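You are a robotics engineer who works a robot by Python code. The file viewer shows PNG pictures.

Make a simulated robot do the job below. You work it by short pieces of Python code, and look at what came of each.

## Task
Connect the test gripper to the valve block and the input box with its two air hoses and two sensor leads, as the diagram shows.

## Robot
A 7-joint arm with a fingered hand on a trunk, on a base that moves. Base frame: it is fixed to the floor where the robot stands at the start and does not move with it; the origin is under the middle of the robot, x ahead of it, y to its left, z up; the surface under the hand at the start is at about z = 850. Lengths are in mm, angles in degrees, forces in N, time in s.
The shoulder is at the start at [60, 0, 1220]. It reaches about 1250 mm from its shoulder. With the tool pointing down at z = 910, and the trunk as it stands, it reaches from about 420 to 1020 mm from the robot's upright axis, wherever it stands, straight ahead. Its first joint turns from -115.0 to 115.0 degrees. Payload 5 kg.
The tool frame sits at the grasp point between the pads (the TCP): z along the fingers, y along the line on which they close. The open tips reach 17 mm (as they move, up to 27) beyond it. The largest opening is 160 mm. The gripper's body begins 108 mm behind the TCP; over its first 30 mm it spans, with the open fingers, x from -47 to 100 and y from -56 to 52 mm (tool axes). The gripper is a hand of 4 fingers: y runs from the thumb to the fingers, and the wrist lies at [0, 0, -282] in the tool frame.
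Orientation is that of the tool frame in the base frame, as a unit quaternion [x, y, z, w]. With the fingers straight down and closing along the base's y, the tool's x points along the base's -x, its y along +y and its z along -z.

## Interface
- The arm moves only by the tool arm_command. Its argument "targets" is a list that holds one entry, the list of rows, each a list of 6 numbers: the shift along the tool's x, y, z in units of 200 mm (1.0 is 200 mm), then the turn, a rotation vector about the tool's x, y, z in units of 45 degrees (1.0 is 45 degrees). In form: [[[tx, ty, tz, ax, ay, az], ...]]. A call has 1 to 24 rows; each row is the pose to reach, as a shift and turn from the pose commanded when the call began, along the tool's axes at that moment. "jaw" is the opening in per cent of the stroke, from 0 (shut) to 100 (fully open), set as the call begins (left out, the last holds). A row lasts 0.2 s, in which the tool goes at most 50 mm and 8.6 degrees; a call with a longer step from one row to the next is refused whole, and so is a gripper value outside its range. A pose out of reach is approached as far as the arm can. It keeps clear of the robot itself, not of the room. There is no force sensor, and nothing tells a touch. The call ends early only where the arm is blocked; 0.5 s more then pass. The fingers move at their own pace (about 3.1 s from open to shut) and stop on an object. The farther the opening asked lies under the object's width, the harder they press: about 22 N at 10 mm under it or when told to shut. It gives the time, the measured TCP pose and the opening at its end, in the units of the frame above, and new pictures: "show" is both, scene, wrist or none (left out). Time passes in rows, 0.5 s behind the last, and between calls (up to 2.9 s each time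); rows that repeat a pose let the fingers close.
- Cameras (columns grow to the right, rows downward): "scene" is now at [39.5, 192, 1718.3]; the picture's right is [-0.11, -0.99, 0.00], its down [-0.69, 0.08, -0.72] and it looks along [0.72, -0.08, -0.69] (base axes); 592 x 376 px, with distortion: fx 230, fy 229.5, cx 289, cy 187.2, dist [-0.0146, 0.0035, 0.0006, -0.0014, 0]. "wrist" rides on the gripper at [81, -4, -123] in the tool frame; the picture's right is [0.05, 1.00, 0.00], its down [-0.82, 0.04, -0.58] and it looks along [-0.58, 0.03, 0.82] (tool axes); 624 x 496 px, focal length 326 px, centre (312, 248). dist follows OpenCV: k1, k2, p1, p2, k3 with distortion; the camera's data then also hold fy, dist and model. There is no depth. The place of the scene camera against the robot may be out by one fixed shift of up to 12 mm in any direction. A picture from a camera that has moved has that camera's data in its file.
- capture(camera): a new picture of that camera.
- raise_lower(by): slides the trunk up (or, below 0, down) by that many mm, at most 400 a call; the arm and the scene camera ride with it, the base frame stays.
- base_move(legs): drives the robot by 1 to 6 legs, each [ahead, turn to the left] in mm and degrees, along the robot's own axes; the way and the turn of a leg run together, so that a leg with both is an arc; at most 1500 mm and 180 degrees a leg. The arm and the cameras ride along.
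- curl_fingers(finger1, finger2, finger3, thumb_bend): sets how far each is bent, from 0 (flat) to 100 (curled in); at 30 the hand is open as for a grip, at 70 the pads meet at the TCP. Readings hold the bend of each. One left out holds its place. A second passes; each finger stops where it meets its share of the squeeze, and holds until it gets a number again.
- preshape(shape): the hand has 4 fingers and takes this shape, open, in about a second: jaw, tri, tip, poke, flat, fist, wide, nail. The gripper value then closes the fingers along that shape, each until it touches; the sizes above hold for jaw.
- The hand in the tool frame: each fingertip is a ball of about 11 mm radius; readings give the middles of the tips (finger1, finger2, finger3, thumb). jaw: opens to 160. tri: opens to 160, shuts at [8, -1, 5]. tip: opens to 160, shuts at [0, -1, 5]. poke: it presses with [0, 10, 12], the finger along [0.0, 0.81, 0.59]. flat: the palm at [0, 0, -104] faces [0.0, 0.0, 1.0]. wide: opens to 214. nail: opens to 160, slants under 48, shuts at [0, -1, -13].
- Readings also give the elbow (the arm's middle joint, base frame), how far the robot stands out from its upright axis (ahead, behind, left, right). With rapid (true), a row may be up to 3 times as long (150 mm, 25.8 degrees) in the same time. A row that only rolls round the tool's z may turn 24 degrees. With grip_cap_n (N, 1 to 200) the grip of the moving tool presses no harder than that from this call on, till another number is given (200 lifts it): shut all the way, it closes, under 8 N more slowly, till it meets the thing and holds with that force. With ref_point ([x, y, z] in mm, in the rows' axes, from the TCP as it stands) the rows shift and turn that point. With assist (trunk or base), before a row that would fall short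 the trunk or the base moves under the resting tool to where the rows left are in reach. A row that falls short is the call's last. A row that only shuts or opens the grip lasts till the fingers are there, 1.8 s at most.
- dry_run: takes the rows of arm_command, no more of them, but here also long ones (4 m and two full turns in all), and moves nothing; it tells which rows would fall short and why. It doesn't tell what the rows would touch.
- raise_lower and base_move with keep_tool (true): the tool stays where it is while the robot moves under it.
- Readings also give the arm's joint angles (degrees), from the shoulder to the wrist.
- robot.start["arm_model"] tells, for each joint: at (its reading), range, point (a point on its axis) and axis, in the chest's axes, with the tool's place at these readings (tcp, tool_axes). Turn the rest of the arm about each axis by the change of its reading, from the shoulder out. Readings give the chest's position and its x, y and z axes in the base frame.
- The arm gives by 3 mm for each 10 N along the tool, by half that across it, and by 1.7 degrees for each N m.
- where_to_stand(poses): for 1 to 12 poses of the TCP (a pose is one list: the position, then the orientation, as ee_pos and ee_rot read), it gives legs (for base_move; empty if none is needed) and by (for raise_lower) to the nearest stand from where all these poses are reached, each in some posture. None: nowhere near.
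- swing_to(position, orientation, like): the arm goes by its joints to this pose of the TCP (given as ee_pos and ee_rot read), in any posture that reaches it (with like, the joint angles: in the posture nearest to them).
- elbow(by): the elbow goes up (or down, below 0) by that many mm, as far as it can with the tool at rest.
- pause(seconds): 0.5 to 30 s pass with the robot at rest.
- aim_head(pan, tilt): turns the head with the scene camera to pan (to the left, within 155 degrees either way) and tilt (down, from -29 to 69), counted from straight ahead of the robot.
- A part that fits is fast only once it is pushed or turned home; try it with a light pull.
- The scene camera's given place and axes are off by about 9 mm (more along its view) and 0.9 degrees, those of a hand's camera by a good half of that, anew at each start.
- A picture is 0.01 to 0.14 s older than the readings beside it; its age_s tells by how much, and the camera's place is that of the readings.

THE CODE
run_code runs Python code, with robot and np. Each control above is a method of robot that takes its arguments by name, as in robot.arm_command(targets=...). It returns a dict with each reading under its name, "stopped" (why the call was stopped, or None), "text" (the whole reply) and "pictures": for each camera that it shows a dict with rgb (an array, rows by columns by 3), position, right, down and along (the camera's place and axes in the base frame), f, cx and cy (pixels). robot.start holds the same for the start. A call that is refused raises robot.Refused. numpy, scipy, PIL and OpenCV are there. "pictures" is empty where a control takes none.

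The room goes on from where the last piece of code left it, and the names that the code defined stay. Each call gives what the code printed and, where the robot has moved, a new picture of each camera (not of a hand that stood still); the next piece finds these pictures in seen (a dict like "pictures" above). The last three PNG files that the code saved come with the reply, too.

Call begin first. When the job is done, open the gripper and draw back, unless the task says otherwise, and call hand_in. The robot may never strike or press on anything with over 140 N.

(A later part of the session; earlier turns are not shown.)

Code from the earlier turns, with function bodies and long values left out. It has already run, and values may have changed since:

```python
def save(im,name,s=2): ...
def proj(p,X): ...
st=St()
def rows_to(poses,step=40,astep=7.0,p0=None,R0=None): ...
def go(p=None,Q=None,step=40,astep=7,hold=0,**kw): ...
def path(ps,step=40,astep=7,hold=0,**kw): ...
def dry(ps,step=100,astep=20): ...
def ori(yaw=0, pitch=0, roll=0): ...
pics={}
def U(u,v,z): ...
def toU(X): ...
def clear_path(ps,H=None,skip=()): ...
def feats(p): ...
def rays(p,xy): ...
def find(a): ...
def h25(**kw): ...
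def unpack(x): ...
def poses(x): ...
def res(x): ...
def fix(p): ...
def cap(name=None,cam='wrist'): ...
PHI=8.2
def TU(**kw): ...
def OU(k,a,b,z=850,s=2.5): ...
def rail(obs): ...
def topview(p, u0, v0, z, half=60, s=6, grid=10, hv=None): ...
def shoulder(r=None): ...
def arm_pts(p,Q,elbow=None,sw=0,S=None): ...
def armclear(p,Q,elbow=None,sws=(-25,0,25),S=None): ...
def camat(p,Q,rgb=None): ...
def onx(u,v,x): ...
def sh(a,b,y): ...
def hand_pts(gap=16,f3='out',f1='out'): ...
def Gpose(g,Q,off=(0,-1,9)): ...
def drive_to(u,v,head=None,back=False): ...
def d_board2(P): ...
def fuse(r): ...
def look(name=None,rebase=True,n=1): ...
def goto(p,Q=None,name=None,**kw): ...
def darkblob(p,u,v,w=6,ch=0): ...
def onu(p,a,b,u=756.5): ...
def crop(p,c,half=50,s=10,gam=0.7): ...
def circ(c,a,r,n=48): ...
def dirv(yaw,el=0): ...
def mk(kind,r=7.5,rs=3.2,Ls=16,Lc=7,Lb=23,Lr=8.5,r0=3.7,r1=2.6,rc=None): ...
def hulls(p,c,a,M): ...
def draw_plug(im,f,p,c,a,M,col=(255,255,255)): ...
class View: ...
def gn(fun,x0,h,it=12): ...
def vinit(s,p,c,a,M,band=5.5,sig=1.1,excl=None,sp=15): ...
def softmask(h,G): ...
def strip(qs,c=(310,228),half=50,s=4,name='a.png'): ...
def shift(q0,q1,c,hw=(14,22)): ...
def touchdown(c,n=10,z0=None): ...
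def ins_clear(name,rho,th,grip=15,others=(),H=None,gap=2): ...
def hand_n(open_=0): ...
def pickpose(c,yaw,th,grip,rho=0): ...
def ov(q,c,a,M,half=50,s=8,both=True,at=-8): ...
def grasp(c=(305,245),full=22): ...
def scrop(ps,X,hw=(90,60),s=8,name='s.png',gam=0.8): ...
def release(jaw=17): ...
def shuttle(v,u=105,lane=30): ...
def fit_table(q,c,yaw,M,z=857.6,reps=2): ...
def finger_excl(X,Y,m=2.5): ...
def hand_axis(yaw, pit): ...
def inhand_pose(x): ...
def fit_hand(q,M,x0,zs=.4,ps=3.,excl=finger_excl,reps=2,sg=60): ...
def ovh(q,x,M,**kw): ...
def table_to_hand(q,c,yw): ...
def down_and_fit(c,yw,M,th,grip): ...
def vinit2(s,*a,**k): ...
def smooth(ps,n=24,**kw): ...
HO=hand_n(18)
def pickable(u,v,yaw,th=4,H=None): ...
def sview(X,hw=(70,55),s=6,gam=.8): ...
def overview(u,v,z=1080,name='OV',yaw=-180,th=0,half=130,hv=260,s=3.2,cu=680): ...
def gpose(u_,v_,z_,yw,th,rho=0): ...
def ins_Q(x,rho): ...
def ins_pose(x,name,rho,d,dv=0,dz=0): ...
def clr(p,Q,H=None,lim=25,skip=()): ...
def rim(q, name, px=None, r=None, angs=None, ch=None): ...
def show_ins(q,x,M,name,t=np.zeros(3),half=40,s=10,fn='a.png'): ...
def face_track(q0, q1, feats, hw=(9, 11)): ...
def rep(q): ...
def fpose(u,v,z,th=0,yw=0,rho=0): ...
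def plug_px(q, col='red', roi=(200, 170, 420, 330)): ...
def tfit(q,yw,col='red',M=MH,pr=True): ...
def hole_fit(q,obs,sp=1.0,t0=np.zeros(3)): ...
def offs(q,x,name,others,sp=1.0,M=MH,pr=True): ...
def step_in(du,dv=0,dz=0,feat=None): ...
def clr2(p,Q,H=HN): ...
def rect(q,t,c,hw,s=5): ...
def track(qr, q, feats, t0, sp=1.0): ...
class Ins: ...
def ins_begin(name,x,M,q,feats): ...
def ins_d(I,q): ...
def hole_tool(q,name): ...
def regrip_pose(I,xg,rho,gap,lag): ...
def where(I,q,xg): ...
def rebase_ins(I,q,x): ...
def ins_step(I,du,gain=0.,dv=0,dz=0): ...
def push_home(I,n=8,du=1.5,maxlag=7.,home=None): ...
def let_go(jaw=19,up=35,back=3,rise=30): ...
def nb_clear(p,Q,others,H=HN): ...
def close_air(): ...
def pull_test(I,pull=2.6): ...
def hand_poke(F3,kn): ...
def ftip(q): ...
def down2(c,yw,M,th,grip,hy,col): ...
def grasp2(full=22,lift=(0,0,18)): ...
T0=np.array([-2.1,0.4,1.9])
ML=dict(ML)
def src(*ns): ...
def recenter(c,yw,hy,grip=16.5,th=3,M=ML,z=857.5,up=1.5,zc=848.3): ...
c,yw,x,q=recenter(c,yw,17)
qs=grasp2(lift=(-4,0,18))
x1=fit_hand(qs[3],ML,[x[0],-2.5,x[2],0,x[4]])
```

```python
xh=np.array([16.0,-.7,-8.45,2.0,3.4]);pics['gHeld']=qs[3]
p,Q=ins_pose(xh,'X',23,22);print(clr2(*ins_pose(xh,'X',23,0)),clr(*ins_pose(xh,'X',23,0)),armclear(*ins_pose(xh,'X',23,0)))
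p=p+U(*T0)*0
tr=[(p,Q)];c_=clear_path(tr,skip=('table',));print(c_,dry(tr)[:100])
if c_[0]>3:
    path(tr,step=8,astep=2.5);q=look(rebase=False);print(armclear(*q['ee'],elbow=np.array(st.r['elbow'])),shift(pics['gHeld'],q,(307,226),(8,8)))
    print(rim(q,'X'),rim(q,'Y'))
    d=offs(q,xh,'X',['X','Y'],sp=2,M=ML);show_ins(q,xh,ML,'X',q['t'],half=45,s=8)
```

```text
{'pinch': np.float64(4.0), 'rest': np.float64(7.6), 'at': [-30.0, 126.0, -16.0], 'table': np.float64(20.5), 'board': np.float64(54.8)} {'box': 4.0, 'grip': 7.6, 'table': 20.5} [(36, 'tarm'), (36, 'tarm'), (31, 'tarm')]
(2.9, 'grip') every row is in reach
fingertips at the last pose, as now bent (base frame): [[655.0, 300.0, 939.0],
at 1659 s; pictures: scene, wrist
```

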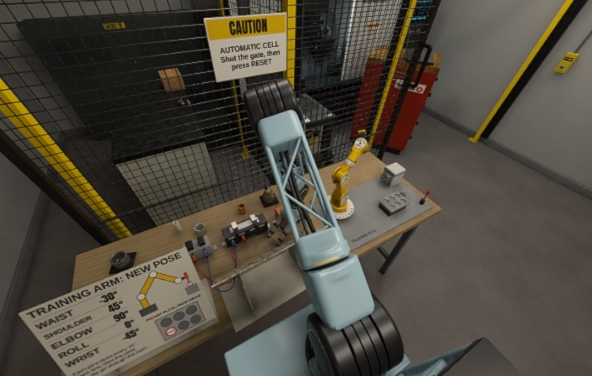

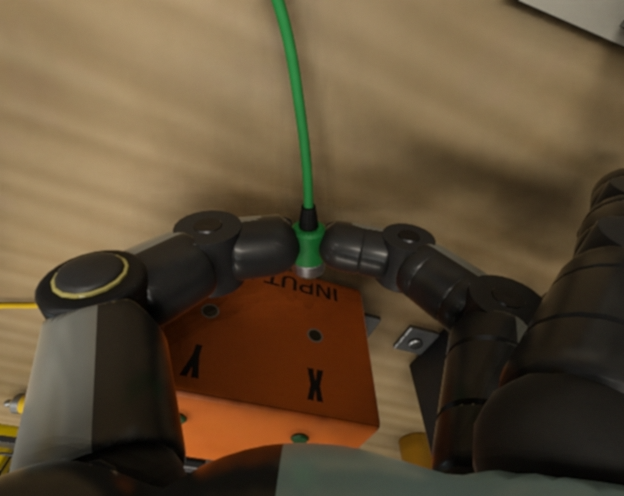

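```python
tr=[gpose(712,82,890,14,3,22),(p,Q)];c_=clear_path(tr,skip=('table',));print(c_,dry(tr)[:100])
if c_[0]>4:
    path(tr,step=8,astep=2.5);q=look(rebase=False);print(armclear(*q['ee'],elbow=np.array(st.r['elbow'])),shift(pics['gHeld'],q,(307,226),(8,8)))
    print(rim(q,'X'),rim(q,'Y'))
    d=offs(q,xh,'X',['X','Y'],sp=2,M=ML);show_ins(q,xh,ML,'X',q['t'],half=45,s=8)
```

```text
(7.4, 'grip') every row is in reach
fingertips at the last pose, as now bent (base frame): [[655.0, 300.0, 939.0],
[(30, 'tarm')] [ 0.36 -0.18]
(array([308.28, 305.03]), array([756.5 ,  93.24, 888.64]), np.float64(2.913802659652834)) (array([207.47, 336.28]), array([756.5 ,  42.3 , 888.73]), np.float64(2.9805713210214795))
t [-2.37  0.62  0.65] read-cmd [-3.13  1.1  -1.67] hole-tip [13.73 -0.45  2.45] axis [ 0.01 -0.26] res [ 0.04  0.07 -0.03 -0.06]
at 1663 s; pictures: scene, wrist, a.png
```

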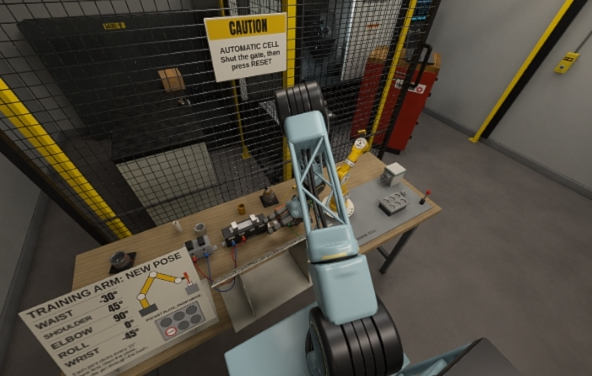

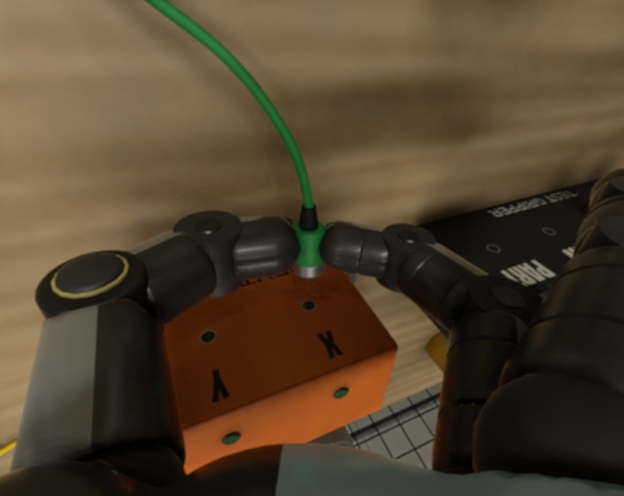

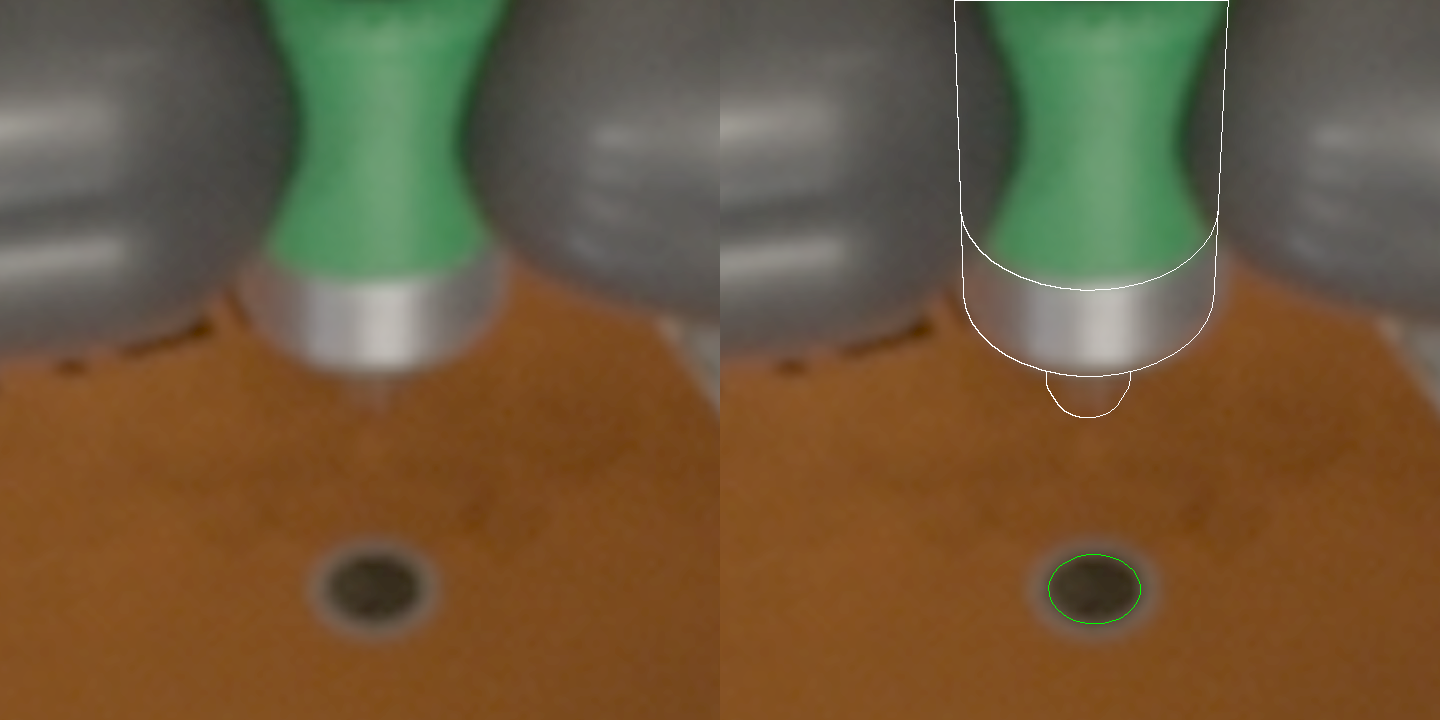

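```python
x1=fit_hand(q,ML,xh,zs=.2,ps=1.5);print(x1)
xh=np.array([x1[0],x1[1],x1[2],x1[3],x1[4]]) if abs(x1[0]-16)<.6 else xh
d=offs(q,xh,'X',['X','Y'],sp=2,M=ML)
I=ins_begin('X',xh,ML,q,[(41.8,890,6,6),(41.8,914,7,9),(91.8,914,7,9)]);I.boot=(308,226);print(I.d)
qs=[ins_step(I,4,.9)];qs.append(ins_step(I,3,.7));qs.append(ins_step(I,min(3,I.d[0]-2.5),.7));qs.append(ins_step(I,0,.6))
show_ins(qs[-1],xh,ML,'X',qs[-1]['t'],half=35,s=10)
```

```text
[15.78 -0.52 -8.39  2.65  3.86]
t [-2.37  0.62  0.65] read-cmd [-3.13  1.1  -1.67] hole-tip [13.94 -0.98  2.51] axis [ 0.78 -0.42] res [ 0.04  0.07 -0.03 -0.06]
[13.94 -0.98  2.51]
cmd [ 4.   -0.88  2.26] hole-tip [9.52 0.21 0.24] lag [-2.71  0.8  -1.66] boot [-0.02  0.04] [0.99, 0.99, 0.99] rot [-0.2  0.2  0.1]
cmd [ 7.   -0.73  2.43] hole-tip [6.46 0.13 0.47] lag [-2.65  0.74 -2.06] boot [-0.01  0.02] [0.98, 0.99, 0.99] rot [-0.2  0.2  0.1]
cmd [10.   -0.64  2.76] hole-tip [3.28 0.03 0.26] lag [-2.47  0.73 -2.17] boot [0.   0.04] [0.96, 0.99, 0.99] rot [-0.2  0.3  0.1]
cmd [10.   -0.62  2.91] hole-tip [ 3.16  0.09 -0.61] lag [-2.35  0.68 -1.45] boot [-0.    0.02] [0.96, 0.99, 0.99] rot [-0.2  0.3  0.1]
at 1667 s; pictures: scene, wrist, a.png
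```

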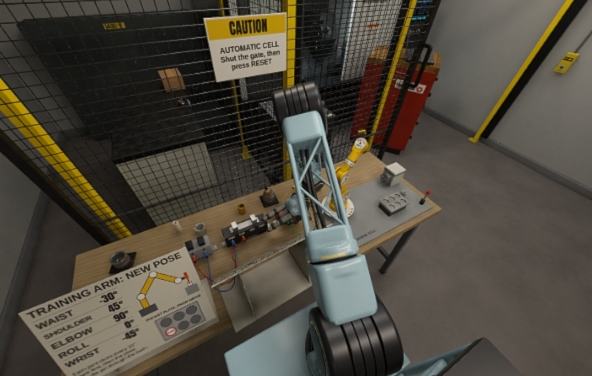

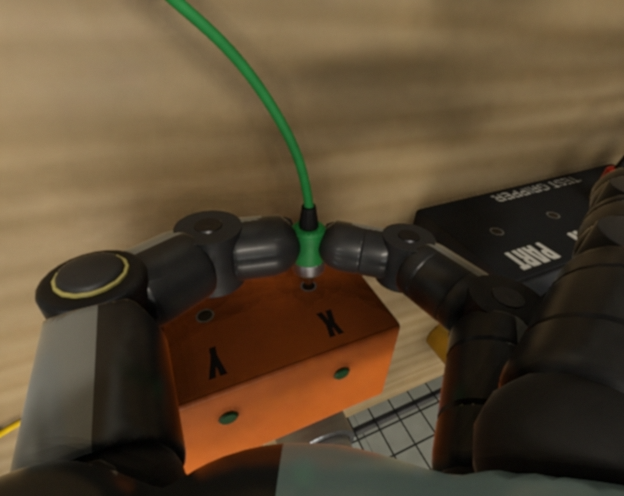

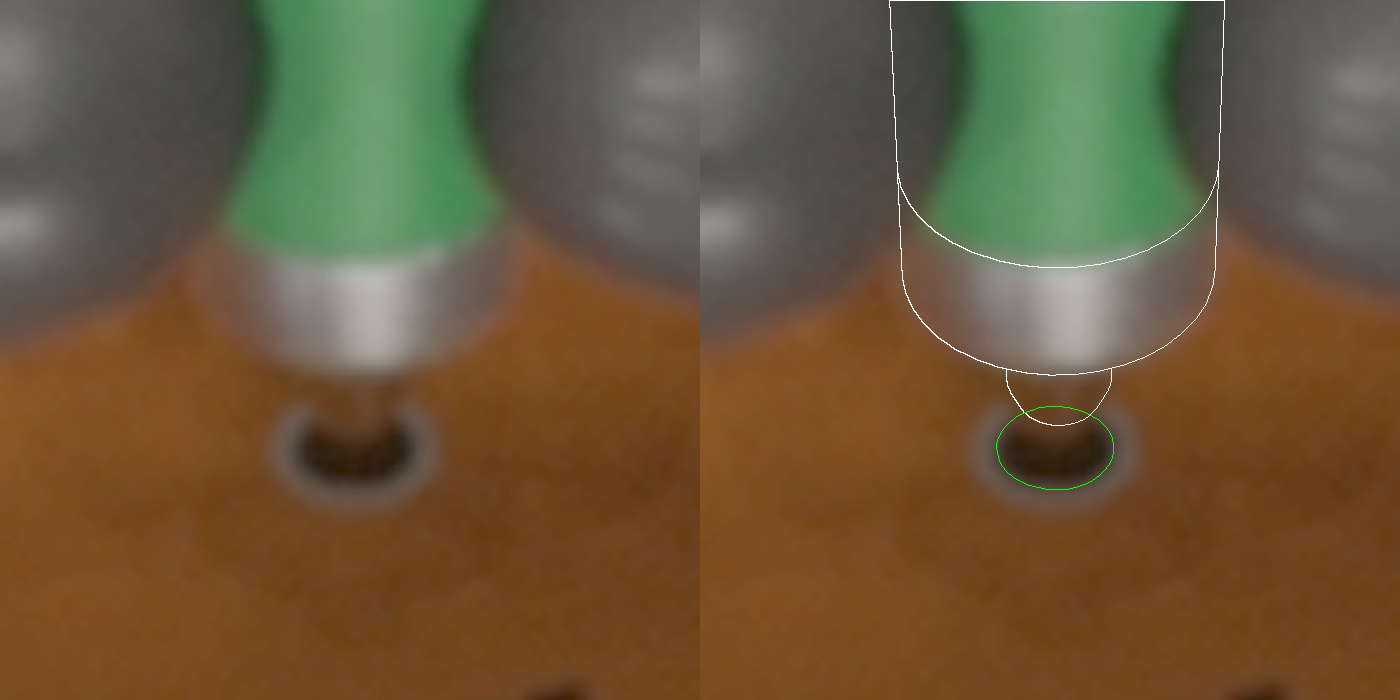

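```python
qs=[ins_step(I,1.5,.4)];I.lag0=I.lag[0]
for i in range(4):
    qs.append(ins_step(I,1.5,.3 if i<1 else 0))
    if abs(I.slip[1])>2 or I.lag0-I.lag[0]>2: break
strip(qs,c=(308,262),half=45,s=4)
```

```text
cmd [11.5  -0.59  2.67] hole-tip [ 1.32 -0.25  0.15] lag [-2.01  0.98 -1.98] boot [-0.   -0.01] [0.89, 0.99, 0.99] rot [-0.2  0.2  0.1]
cmd [13.   -0.66  2.71] hole-tip [ 0.06 -0.62  0.07] lag [-2.26  1.39 -1.93] boot [ 0.05 -3.76] [0.91, 0.99, 0.99] rot [-0.2  0.3  0.1]
at 1670 s; pictures: scene, wrist, a.png
```

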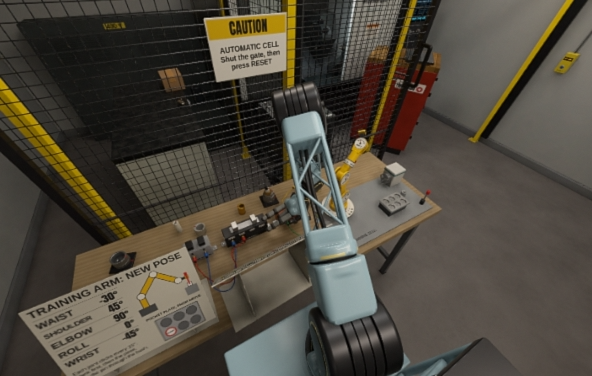

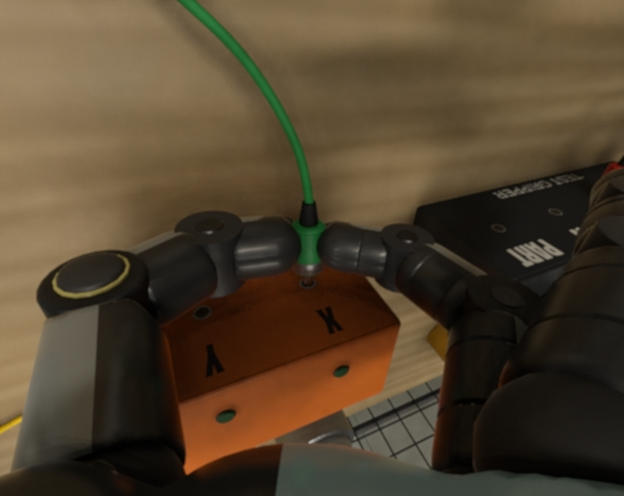

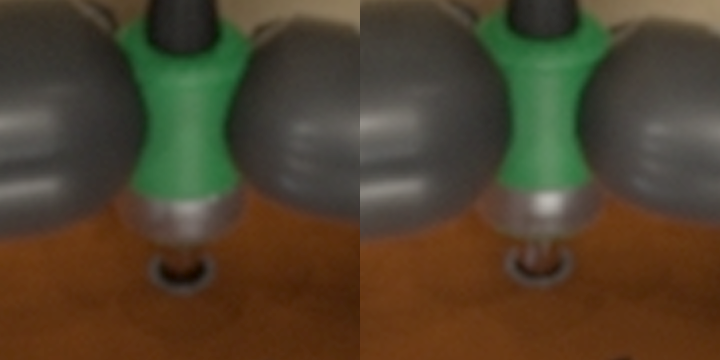

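```python
save(np.hstack([crop(q_,(308,272),22,18,gam=.5)[0] for q_ in qs]),'a.png',1)
x2=fit_hand(qs[-1],ML,xh+[0,0,0,0,-6],zs=.3,ps=10);print(x2)
show_ins(qs[-1],x2,ML,'X',qs[-1]['t'],half=45,s=8,fn='b.png')
```

```text
[14.68 -0.48 -8.2   2.57 -0.54]
at 1670 s; pictures: a.png, b.png
```

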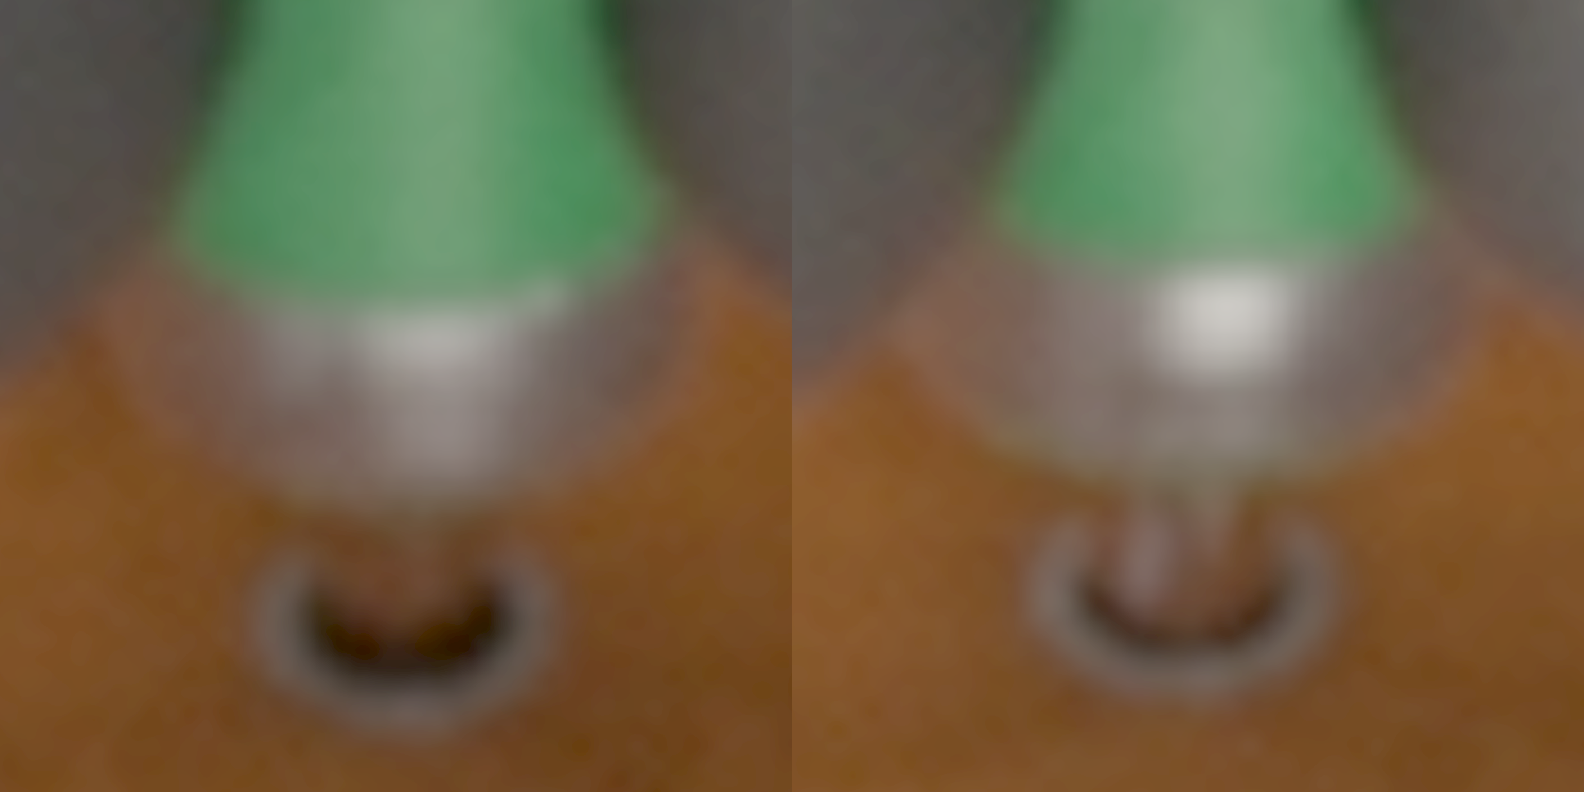

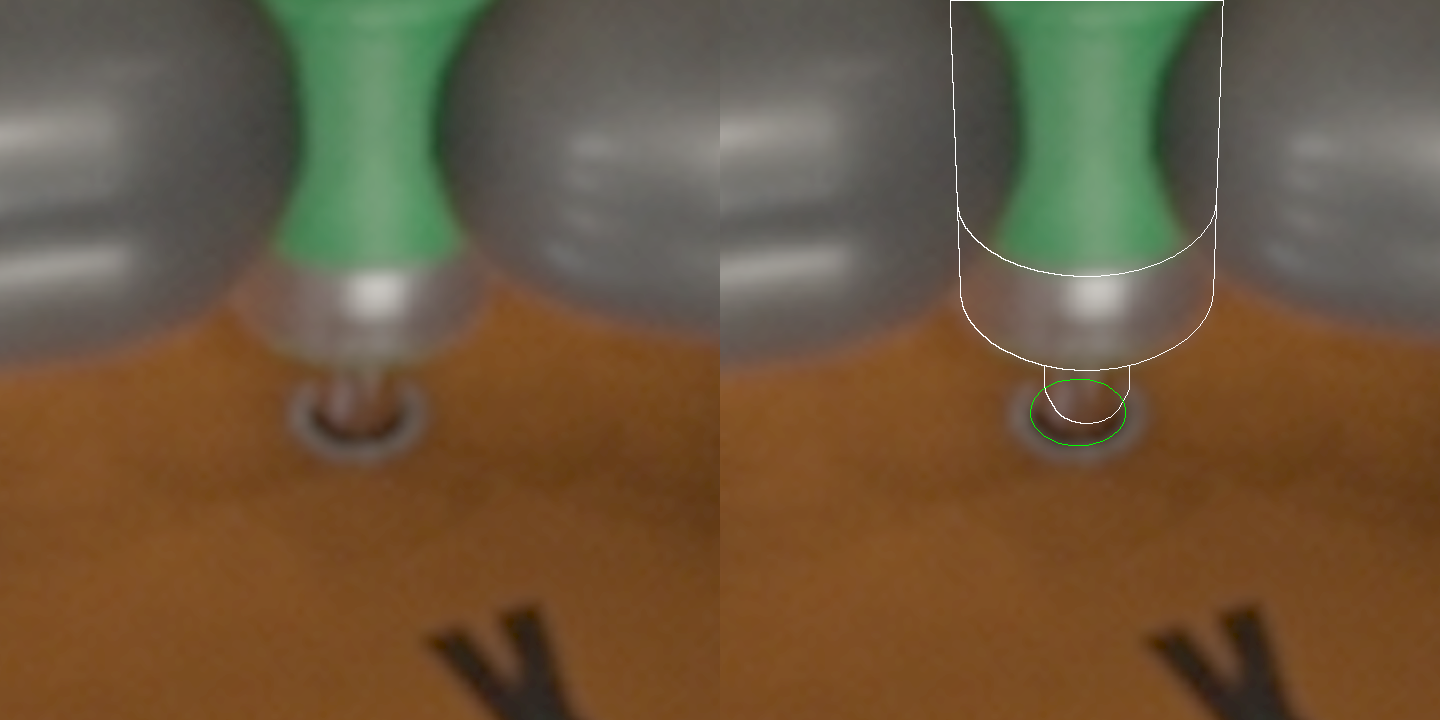

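```python
def feats3(q0,q1):
    return [shift(q0,q1,c_,h_).round(2).tolist() for c_,h_ in [((308,208),(6,4)),((308,226),(8,6)),((308,266),(7,4))]]
qref=qs[0];print(feats3(qref,qs[-1]))
qs=[qs[-1]]
qs.append(ins_step(I,.5,0,dv=-.6,dz=1.2));print(feats3(qref,qs[-1]))
qs.append(ins_step(I,1.0,0,dv=-.2,dz=.5));print(feats3(qref,qs[-1]))
save(np.hstack([crop(q_,(308,250),45,6,gam=.5)[0] for q_ in qs]),'a.png',1)
```

```text
[[0.29, -4.29], [0.11, -3.76], [-0.12, -1.96]]
cmd [13.5  -1.26  3.91] hole-tip [-0.29  0.15 -0.59] lag [-2.41  1.22 -2.47] boot [ 0.53 -3.83] [0.92, 0.99, 0.99] rot [-0.3  0.3  0.1]
[[0.7, -4.18], [0.57, -3.83], [1.0, -2.66]]
cmd [14.5  -1.46  4.41] hole-tip [-0.69  0.24 -0.98] lag [-3.01  1.33 -2.57] boot [ 0.56 -3.87] [0.91, 0.99, 0.99] rot [-0.2  0.3  0.1]
[[0.7, -4.14], [0.61, -3.87], [0.97, -3.26]]
at 1672 s; pictures: scene, wrist, a.png
```

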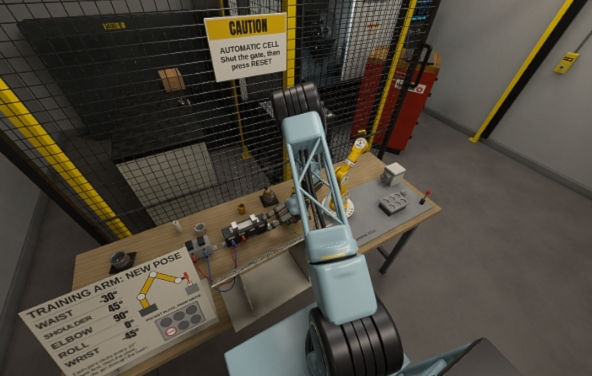

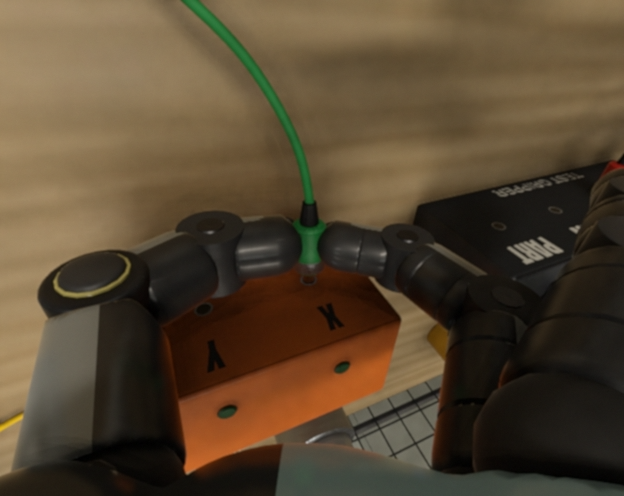

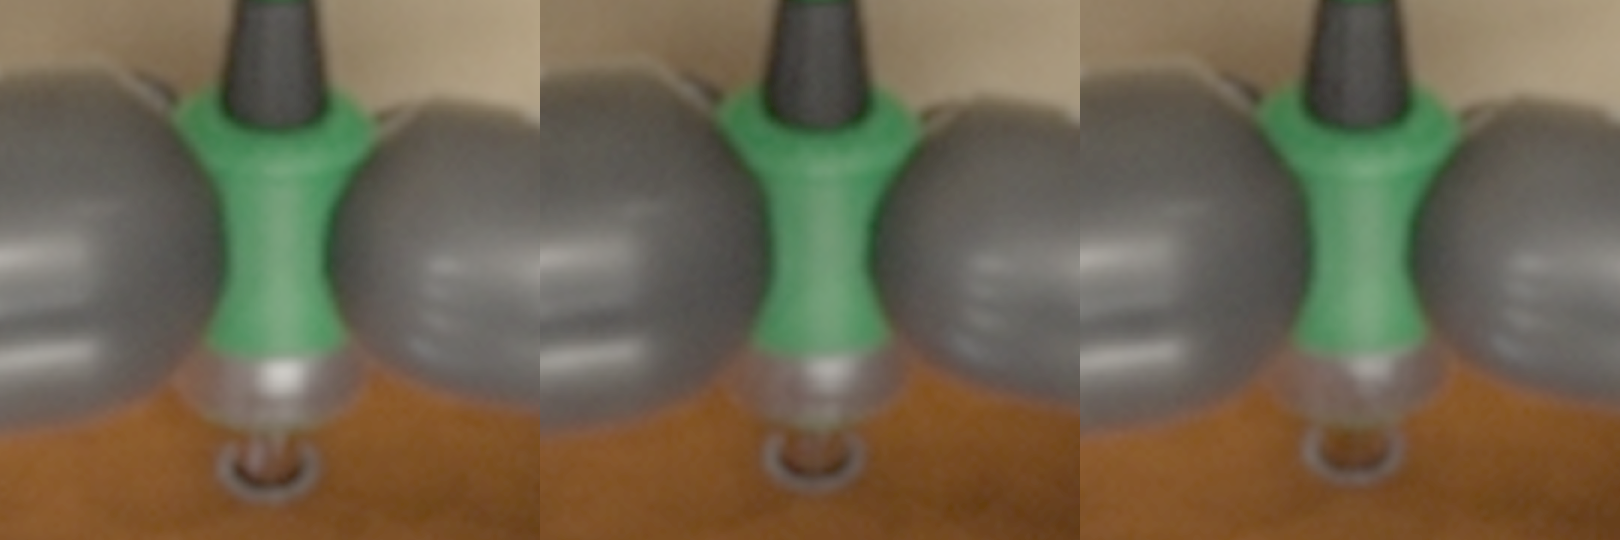

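```python
I.qb=qs[-1];qs=[qs[-1]]
for i in range(4):
    qs.append(ins_step(I,1.5));print(feats3(qref,qs[-1]))
    if abs(I.slip[1])>1.5 or I.lag0-I.lag[0]>3: break
save(np.hstack([crop(q_,(308,250),45,4,gam=.5)[0] for q_ in qs]),'a.png',1)
```

```text
cmd [16.   -1.46  4.41] hole-tip [-1.66  0.37 -0.66] lag [-3.54  1.19 -2.89] boot [ 0.04 -0.1 ] [0.9, 0.99, 0.99] rot [-0.2  0.3  0.1]
[[0.76, -4.4], [0.69, -4.01], [1.23, -3.8]]
cmd [17.5  -1.46  4.41] hole-tip [-2.19  0.61 -0.86] lag [-4.5   0.95 -2.74] boot [ 0.03 -0.46] [0.83, 0.99, 0.99] rot [-0.2  0.2  0. ]
[[0.72, -4.68], [0.7, -4.44], [0.62, -3.08]]
cmd [19.   -1.46  4.41] hole-tip [-3.21  0.52 -1.15] lag [-4.99  1.06 -2.4 ] boot [ 0.05 -0.49] [0.99, 0.99] rot [-0.3  0.3  0.1]
[[0.67, -4.67], [0.61, -4.51], [0.1, -3.11]]
cmd [20.5  -1.46  4.41] hole-tip [-3.7   0.54 -1.32] lag [-6.01  1.02 -2.21] boot [-0.06 -0.62] [0.99, 0.99] rot [-0.3  0.4  0.1]
[[0.69, -4.89], [0.59, -4.61], [0.5, -5.25]]
at 1675 s; pictures: scene, wrist, a.png
```

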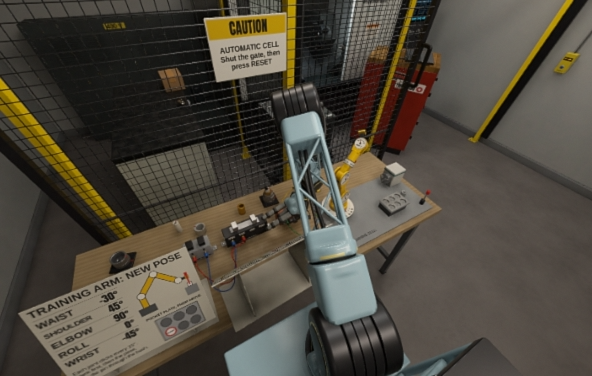

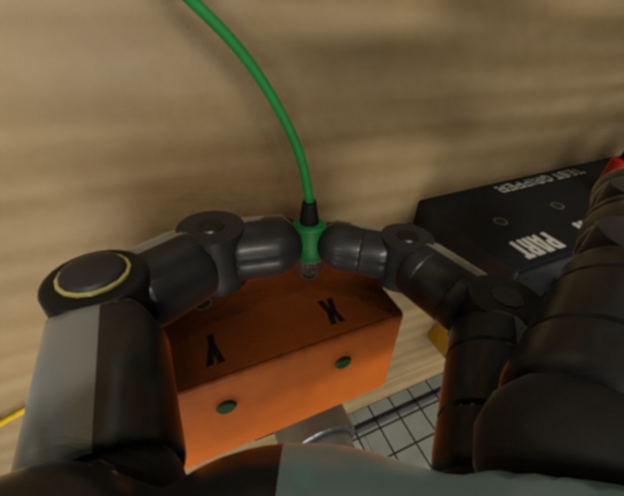

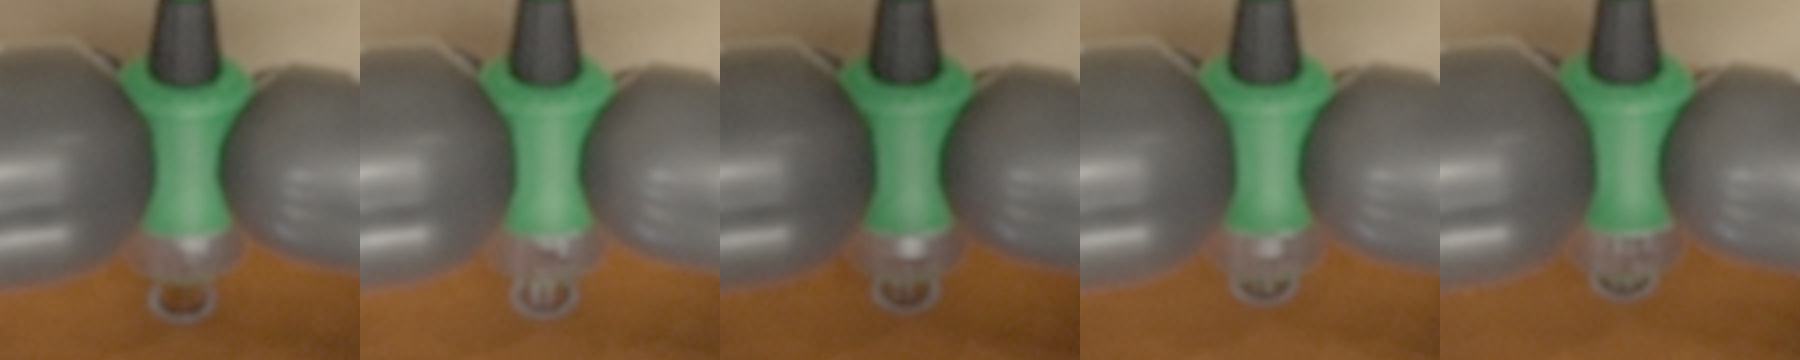

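```python
qs=[qs[-1]]
for i in range(4):
    qs.append(ins_step(I,1.5));print(feats3(qref,qs[-1]))
    if abs(I.slip[1])>2.5 or I.lag0-I.lag[0]>6.5: break
save(np.hstack([crop(q_,(308,250),45,4,gam=.5)[0] for q_ in qs]),'a.png',1)
```

```text
cmd [22.   -1.46  4.41] hole-tip [-4.67  0.49 -1.43] lag [-6.53  1.1  -2.12] boot [-0.14 -0.95] [0.99, 0.99] rot [-0.3  0.3  0.1]
[[0.69, -5.14], [0.56, -4.86], [1.24, -5.53]]
cmd [23.5  -1.46  4.41] hole-tip [-5.19  0.46 -1.3 ] lag [-7.5   1.14 -2.25] boot [-0.1  -1.13] [0.99, 0.99] rot [-0.3  0.3  0.1]
[[0.7, -5.5], [0.62, -5.1], [0.12, -3.69]]
cmd [25.   -1.46  4.41] hole-tip [-7.3   0.62 -1.61] lag [-6.89  1.   -1.96] boot [-0.02 -1.2 ] [0.98, 0.99] rot [-0.3  0.2  0.2]
[[0.72, -5.59], [0.71, -5.19], [0.15, -4.1]]
cmd [26.5  -1.46  4.41] hole-tip [-9.08  0.69 -1.51] lag [-6.62  0.9  -2.05] boot [ 0.08 -1.32] [0.98, 0.99] rot [-0.3  0.3  0.1]
[[0.79, -5.72], [0.77, -5.26], [0.65, -4.16]]
at 1679 s; pictures: scene, wrist, a.png
```

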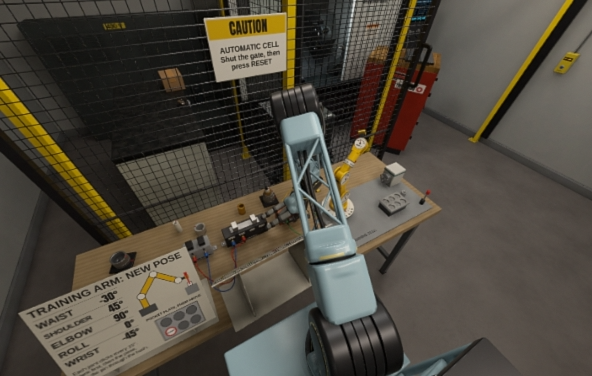

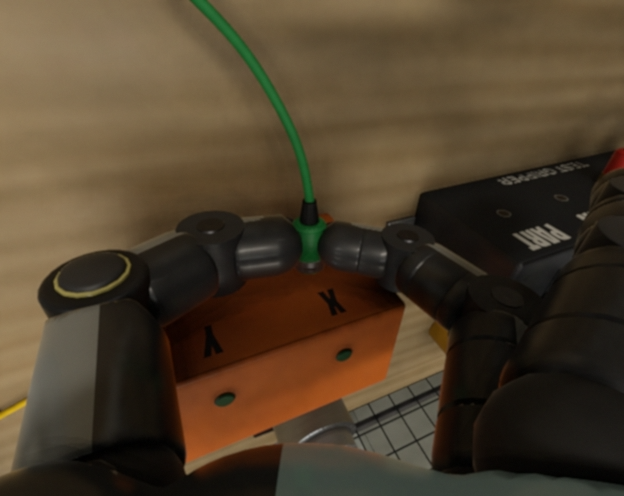

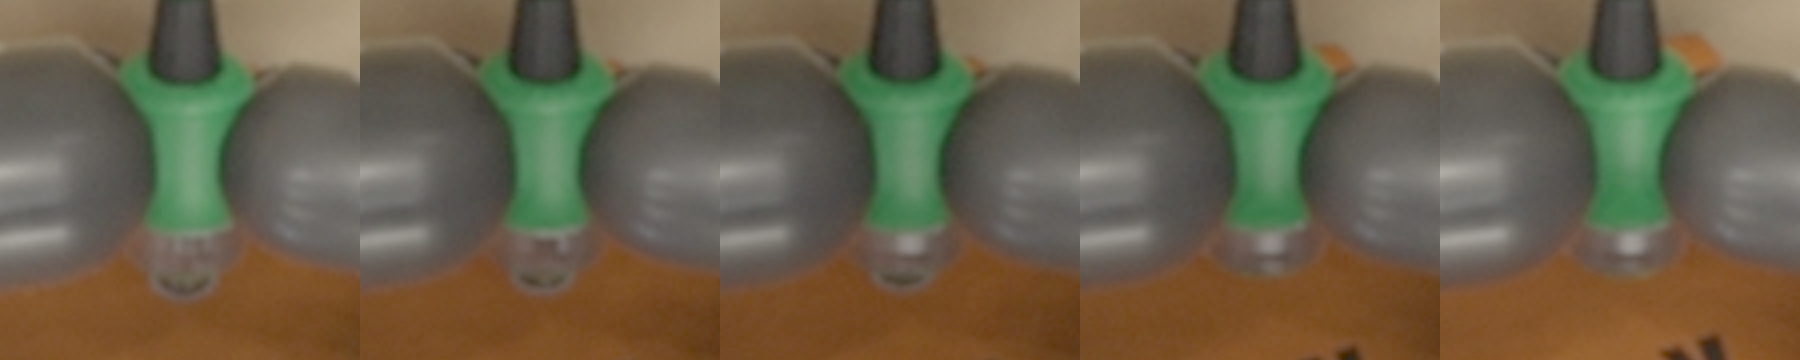

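```python
qs=[qs[-1]];prev=I.d[0];still=0
for i in range(5):
    qs.append(ins_step(I,1.3));print(feats3(qref,qs[-1]))
    still=still+1 if prev-I.d[0]<.4 else 0;prev=I.d[0]
    if abs(I.slip[1])>3 or I.lag0-I.lag[0]>7.2 or still>=2: break
save(np.hstack([crop(q_,(308,250),45,4,gam=.5)[0] for q_ in qs]),'a.png',1)
```

```text
cmd [27.8  -1.46  4.41] hole-tip [-9.28  0.76 -1.51] lag [-7.72  0.84 -2.03] boot [ 0.08 -1.49] [0.98, 0.98] rot [-0.3  0.3  0.1]
[[0.89, -5.92], [0.77, -5.52], [0.77, -4.55]]
cmd [29.1  -1.46  4.41] hole-tip [-9.47  0.64 -1.55] lag [-8.83  0.96 -2.  ] boot [-0.01 -1.62] [0.98, 0.98] rot [-0.3  0.3  0.1]
[[0.79, -6.02], [0.74, -5.61], [0.09, -5.28]]
at 1681 s; pictures: scene, wrist, a.png
```

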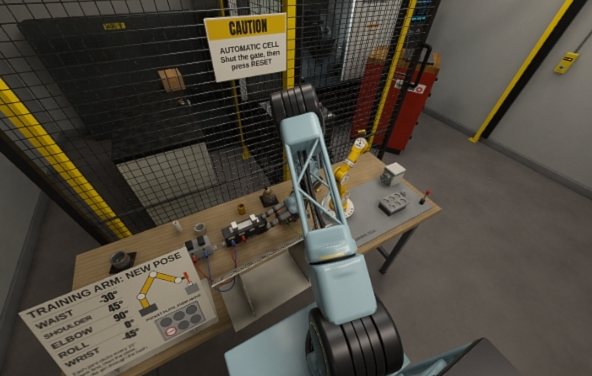

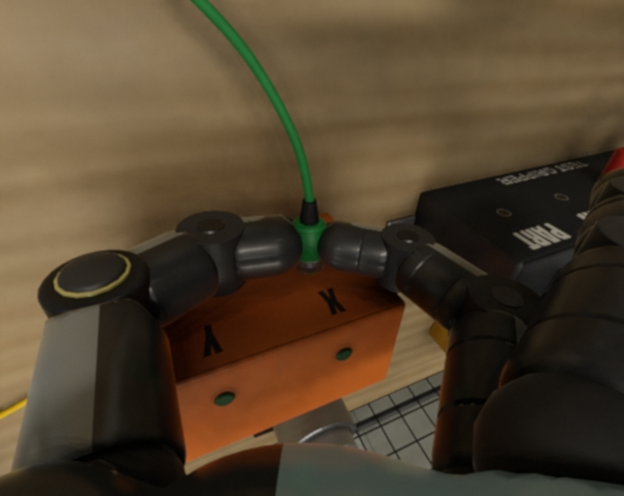

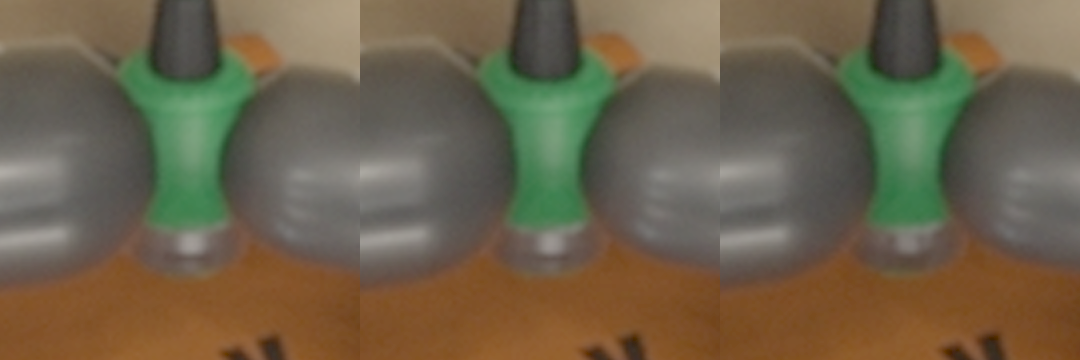

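```python
q_home=qs[-1];d=pull_test(I);print(d,feats3(qref,I.q))
save(np.hstack([crop(q_,(308,250),45,6,gam=.5)[0] for q_ in (q_home,I.q)]),'a.png',1)
```

```text
cmd [26.6  -1.46  4.41] hole-tip [-9.37  0.72 -1.61] lag [-6.43  0.89 -1.94] boot [ 0.07 -1.42] [0.98, 0.99] rot [-0.2  0.3  0.2]
cmd [24.1  -1.46  4.41] hole-tip [-9.26  0.73 -1.82] lag [-4.03  0.88 -1.73] boot [ 0.03 -1.12] [0.98, 0.99] rot [-0.2  0.3  0.2]
cmd [21.6  -1.46  4.41] hole-tip [-8.99  0.61 -1.91] lag [-1.81  1.   -1.64] boot [-0.05 -0.76] [0.98, 0.98] rot [-0.2  0.3  0.2]
cmd [19.2  -1.46  4.41] hole-tip [-8.44  0.43 -1.79] lag [ 0.04  1.16 -1.77] boot [ 0.09 -0.24] [0.97, 0.99] rot [-0.1  0.3  0.2]
cmd [18.66 -1.46  4.41] hole-tip [-8.28  0.35 -1.74] lag [ 0.43  1.22 -1.85] boot [ 0.13 -0.15] [0.98, 0.99] rot [-0.1  0.2  0.1]
cmd [21.1  -1.46  4.41] hole-tip [-8.36  0.31 -1.66] lag [-1.93  1.3  -1.89] boot [ 0.14 -0.26] [0.97, 0.99] rot [-0.2  0.3  0.2]
-8.278386366800646 [[1.09, -4.51], [0.83, -4.23], [-0.12, -3.17]]
at 1687 s; pictures: scene, wrist, a.png
```

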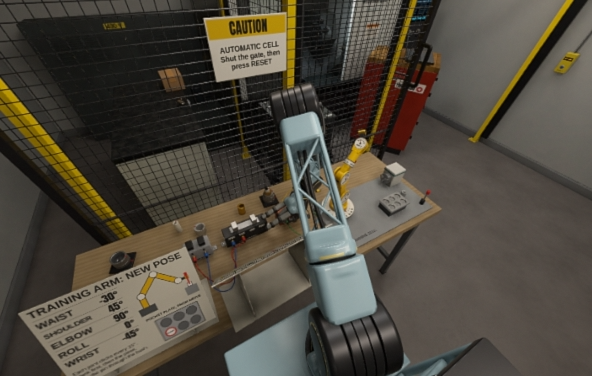

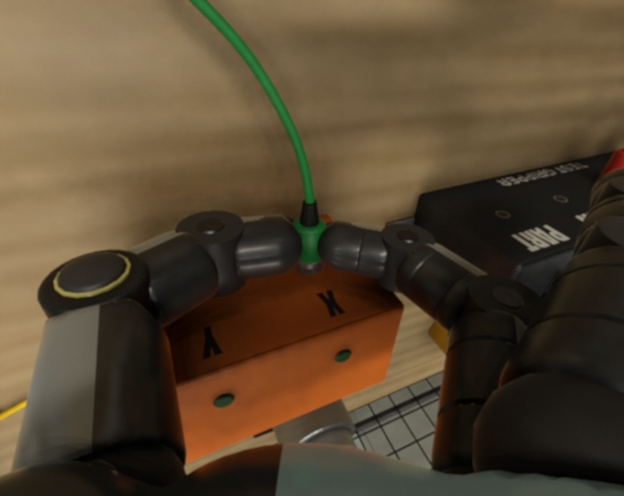

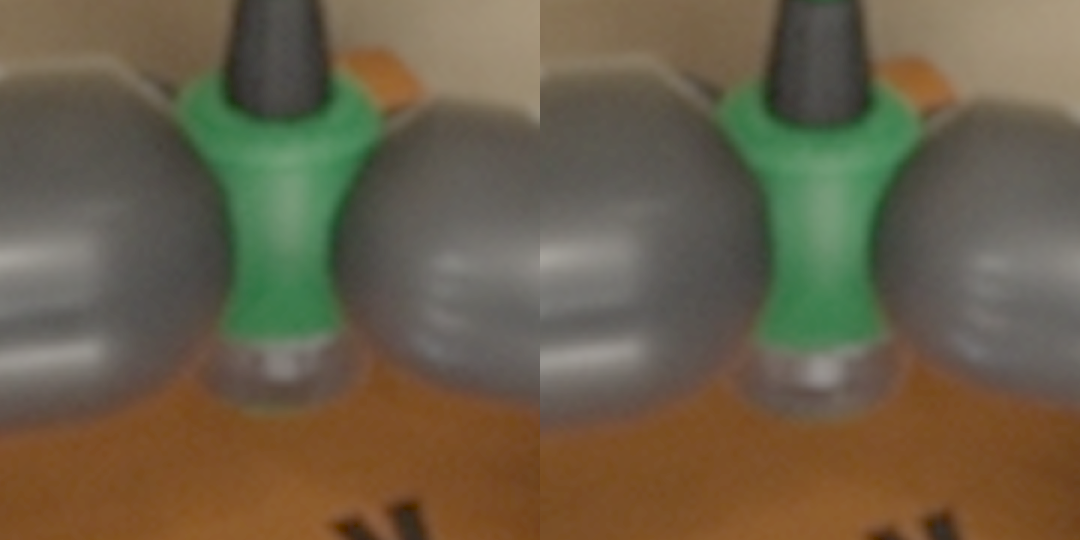

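```python
p2=st.p+U(-6,0,0)+st.R.apply([0,0,-22]);print(armclear(p2,st.R),armclear(p2+[0,0,20],st.R),armclear(p2+[0,0,45],st.R))
r=release(15);q1=look(rebase=False)
p1=st.p+U(-2,0,0);p2=p1+U(-2,0,0)+st.R.apply([0,0,-22])
tr=[(p1,st.R),(p2,st.R),gpose(735,92,950,0,0,10)]
c_=clear_path(tr,HO);ac=min(min(armclear(*t))[0] for t in rows_to(tr,10,3));print(c_,ac)
if c_[0]>1 and ac>10:
    path(tr,step=8,astep=3);q=look()
    save(np.hstack([crop(q1,(308,250),45,8,gam=.5)[0],crop(q,proj(q,U(745,92,890))[0],45,8,gam=.5)[0]]),'a.png',1)
```

```text
[(27, 'tarm'), (27, 'tarm'), (27, 'tarm')] [(33, 'tarm'), (33, 'tarm'), (33, 'tarm')] [(44, 'tarm'), (44, 'tarm'), (44, 'tarm')]
(6.9, 'box') 28
at 1692 s; pictures: scene, wrist, a.png
```

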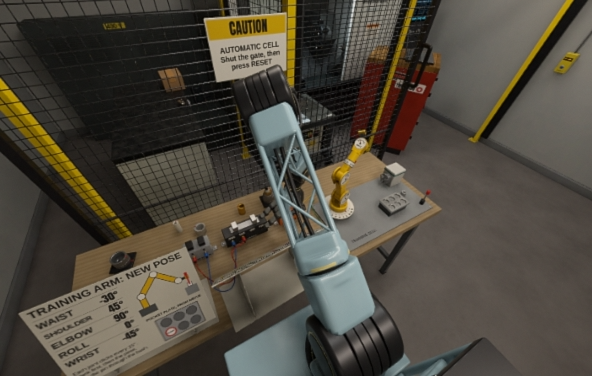

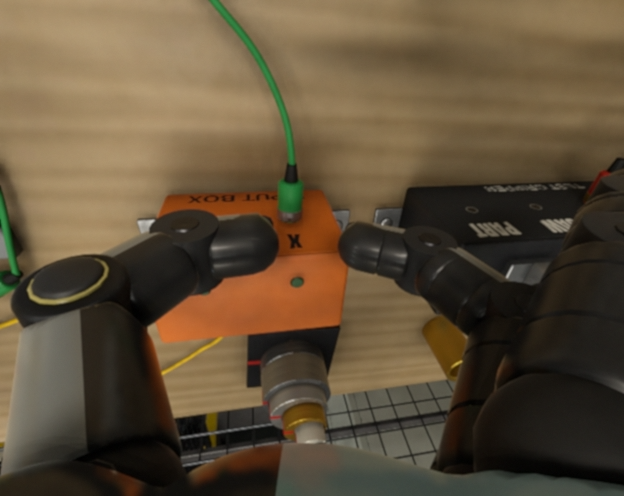

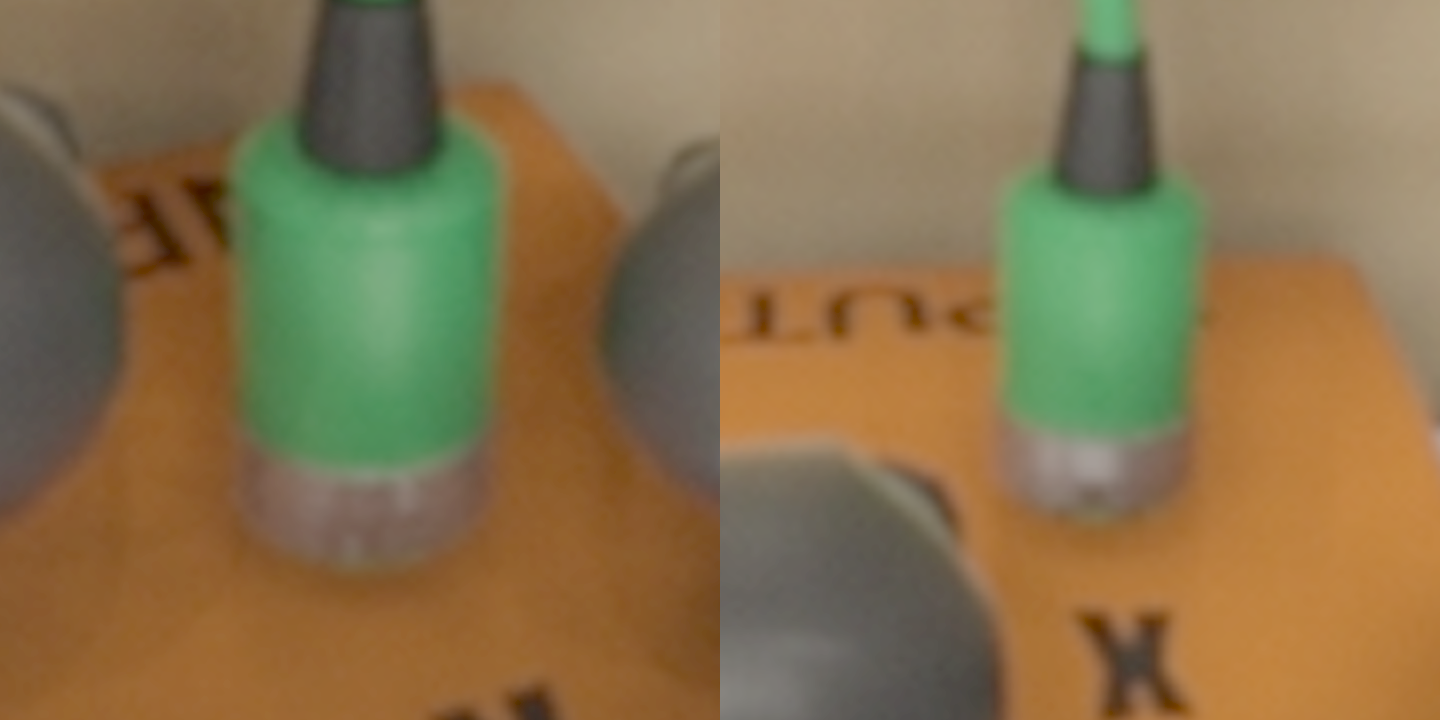

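```python
def campose(u,v,z,yw,th):
    Q=ori(PHI+yw,th);return U(u,v,z)-Q.apply([81,-4,-123]),Q
tr=[gpose(760,92,975,0,0),campose(750,92,1050,0,-15)]
c_=clear_path(tr,HO);print(c_,toU(tr[1][0]),armclear(*tr[1]),dry(tr)[:60])
if c_[0]>8:
    path(tr,step=20,astep=5);q=look('X_done')
    save(crop(q,proj(q,U(748,92,890))[0],40,10,gam=.6)[0],'a.png',1)
```

```text
(-17.3, 'box') [796.41  96.   910.23] [(140, 'board'), (157, 'board'), (154, 'board')] every row is in reach
fingertips at the last pose, as now be
at 1692 s; pictures: scene, wrist
```

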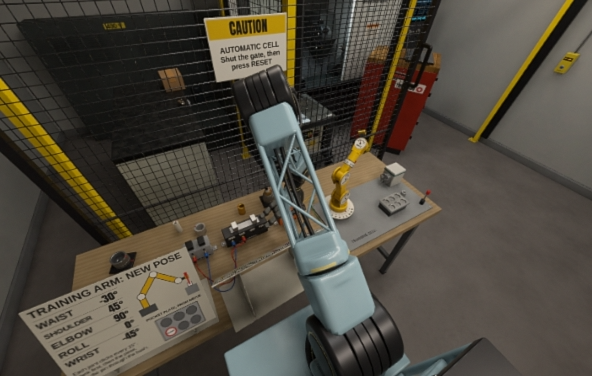

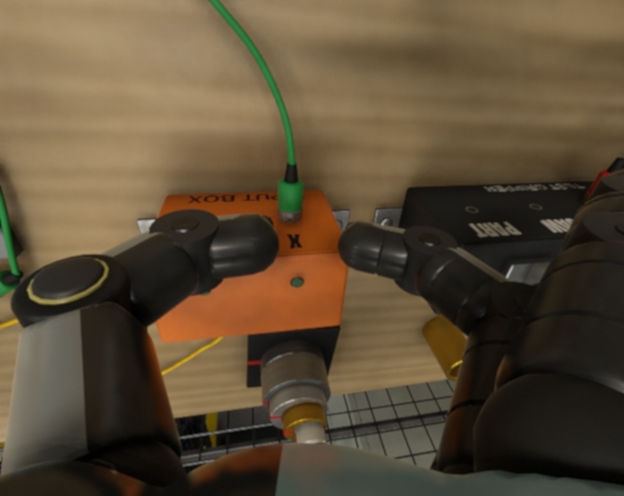

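```python
tr=[gpose(750,92,985,0,0),campose(752,92,1105,0,-10)]
c_=clear_path(tr,HO);print(c_,toU(tr[1][0]),armclear(*tr[1]),dry(tr)[:60])
if c_[0]>8:
    path(tr,step=20,astep=5);q=look('X_done')
    save(crop(q,proj(q,U(748,92,890))[0],35,12,gam=.6)[0],'a.png',1)
    save(topview(q,780,-20,855,170,3,grid=50,hv=170),'b.png',1)
```

```text
(15.1, 'grip') [810.41  96.   969.8 ] [(164, 'board'), (177, 'board'), (178, 'board')] every row is in reach
fingertips at the last pose, as now be
at 1695 s; pictures: scene, wrist, a.png, b.png
```

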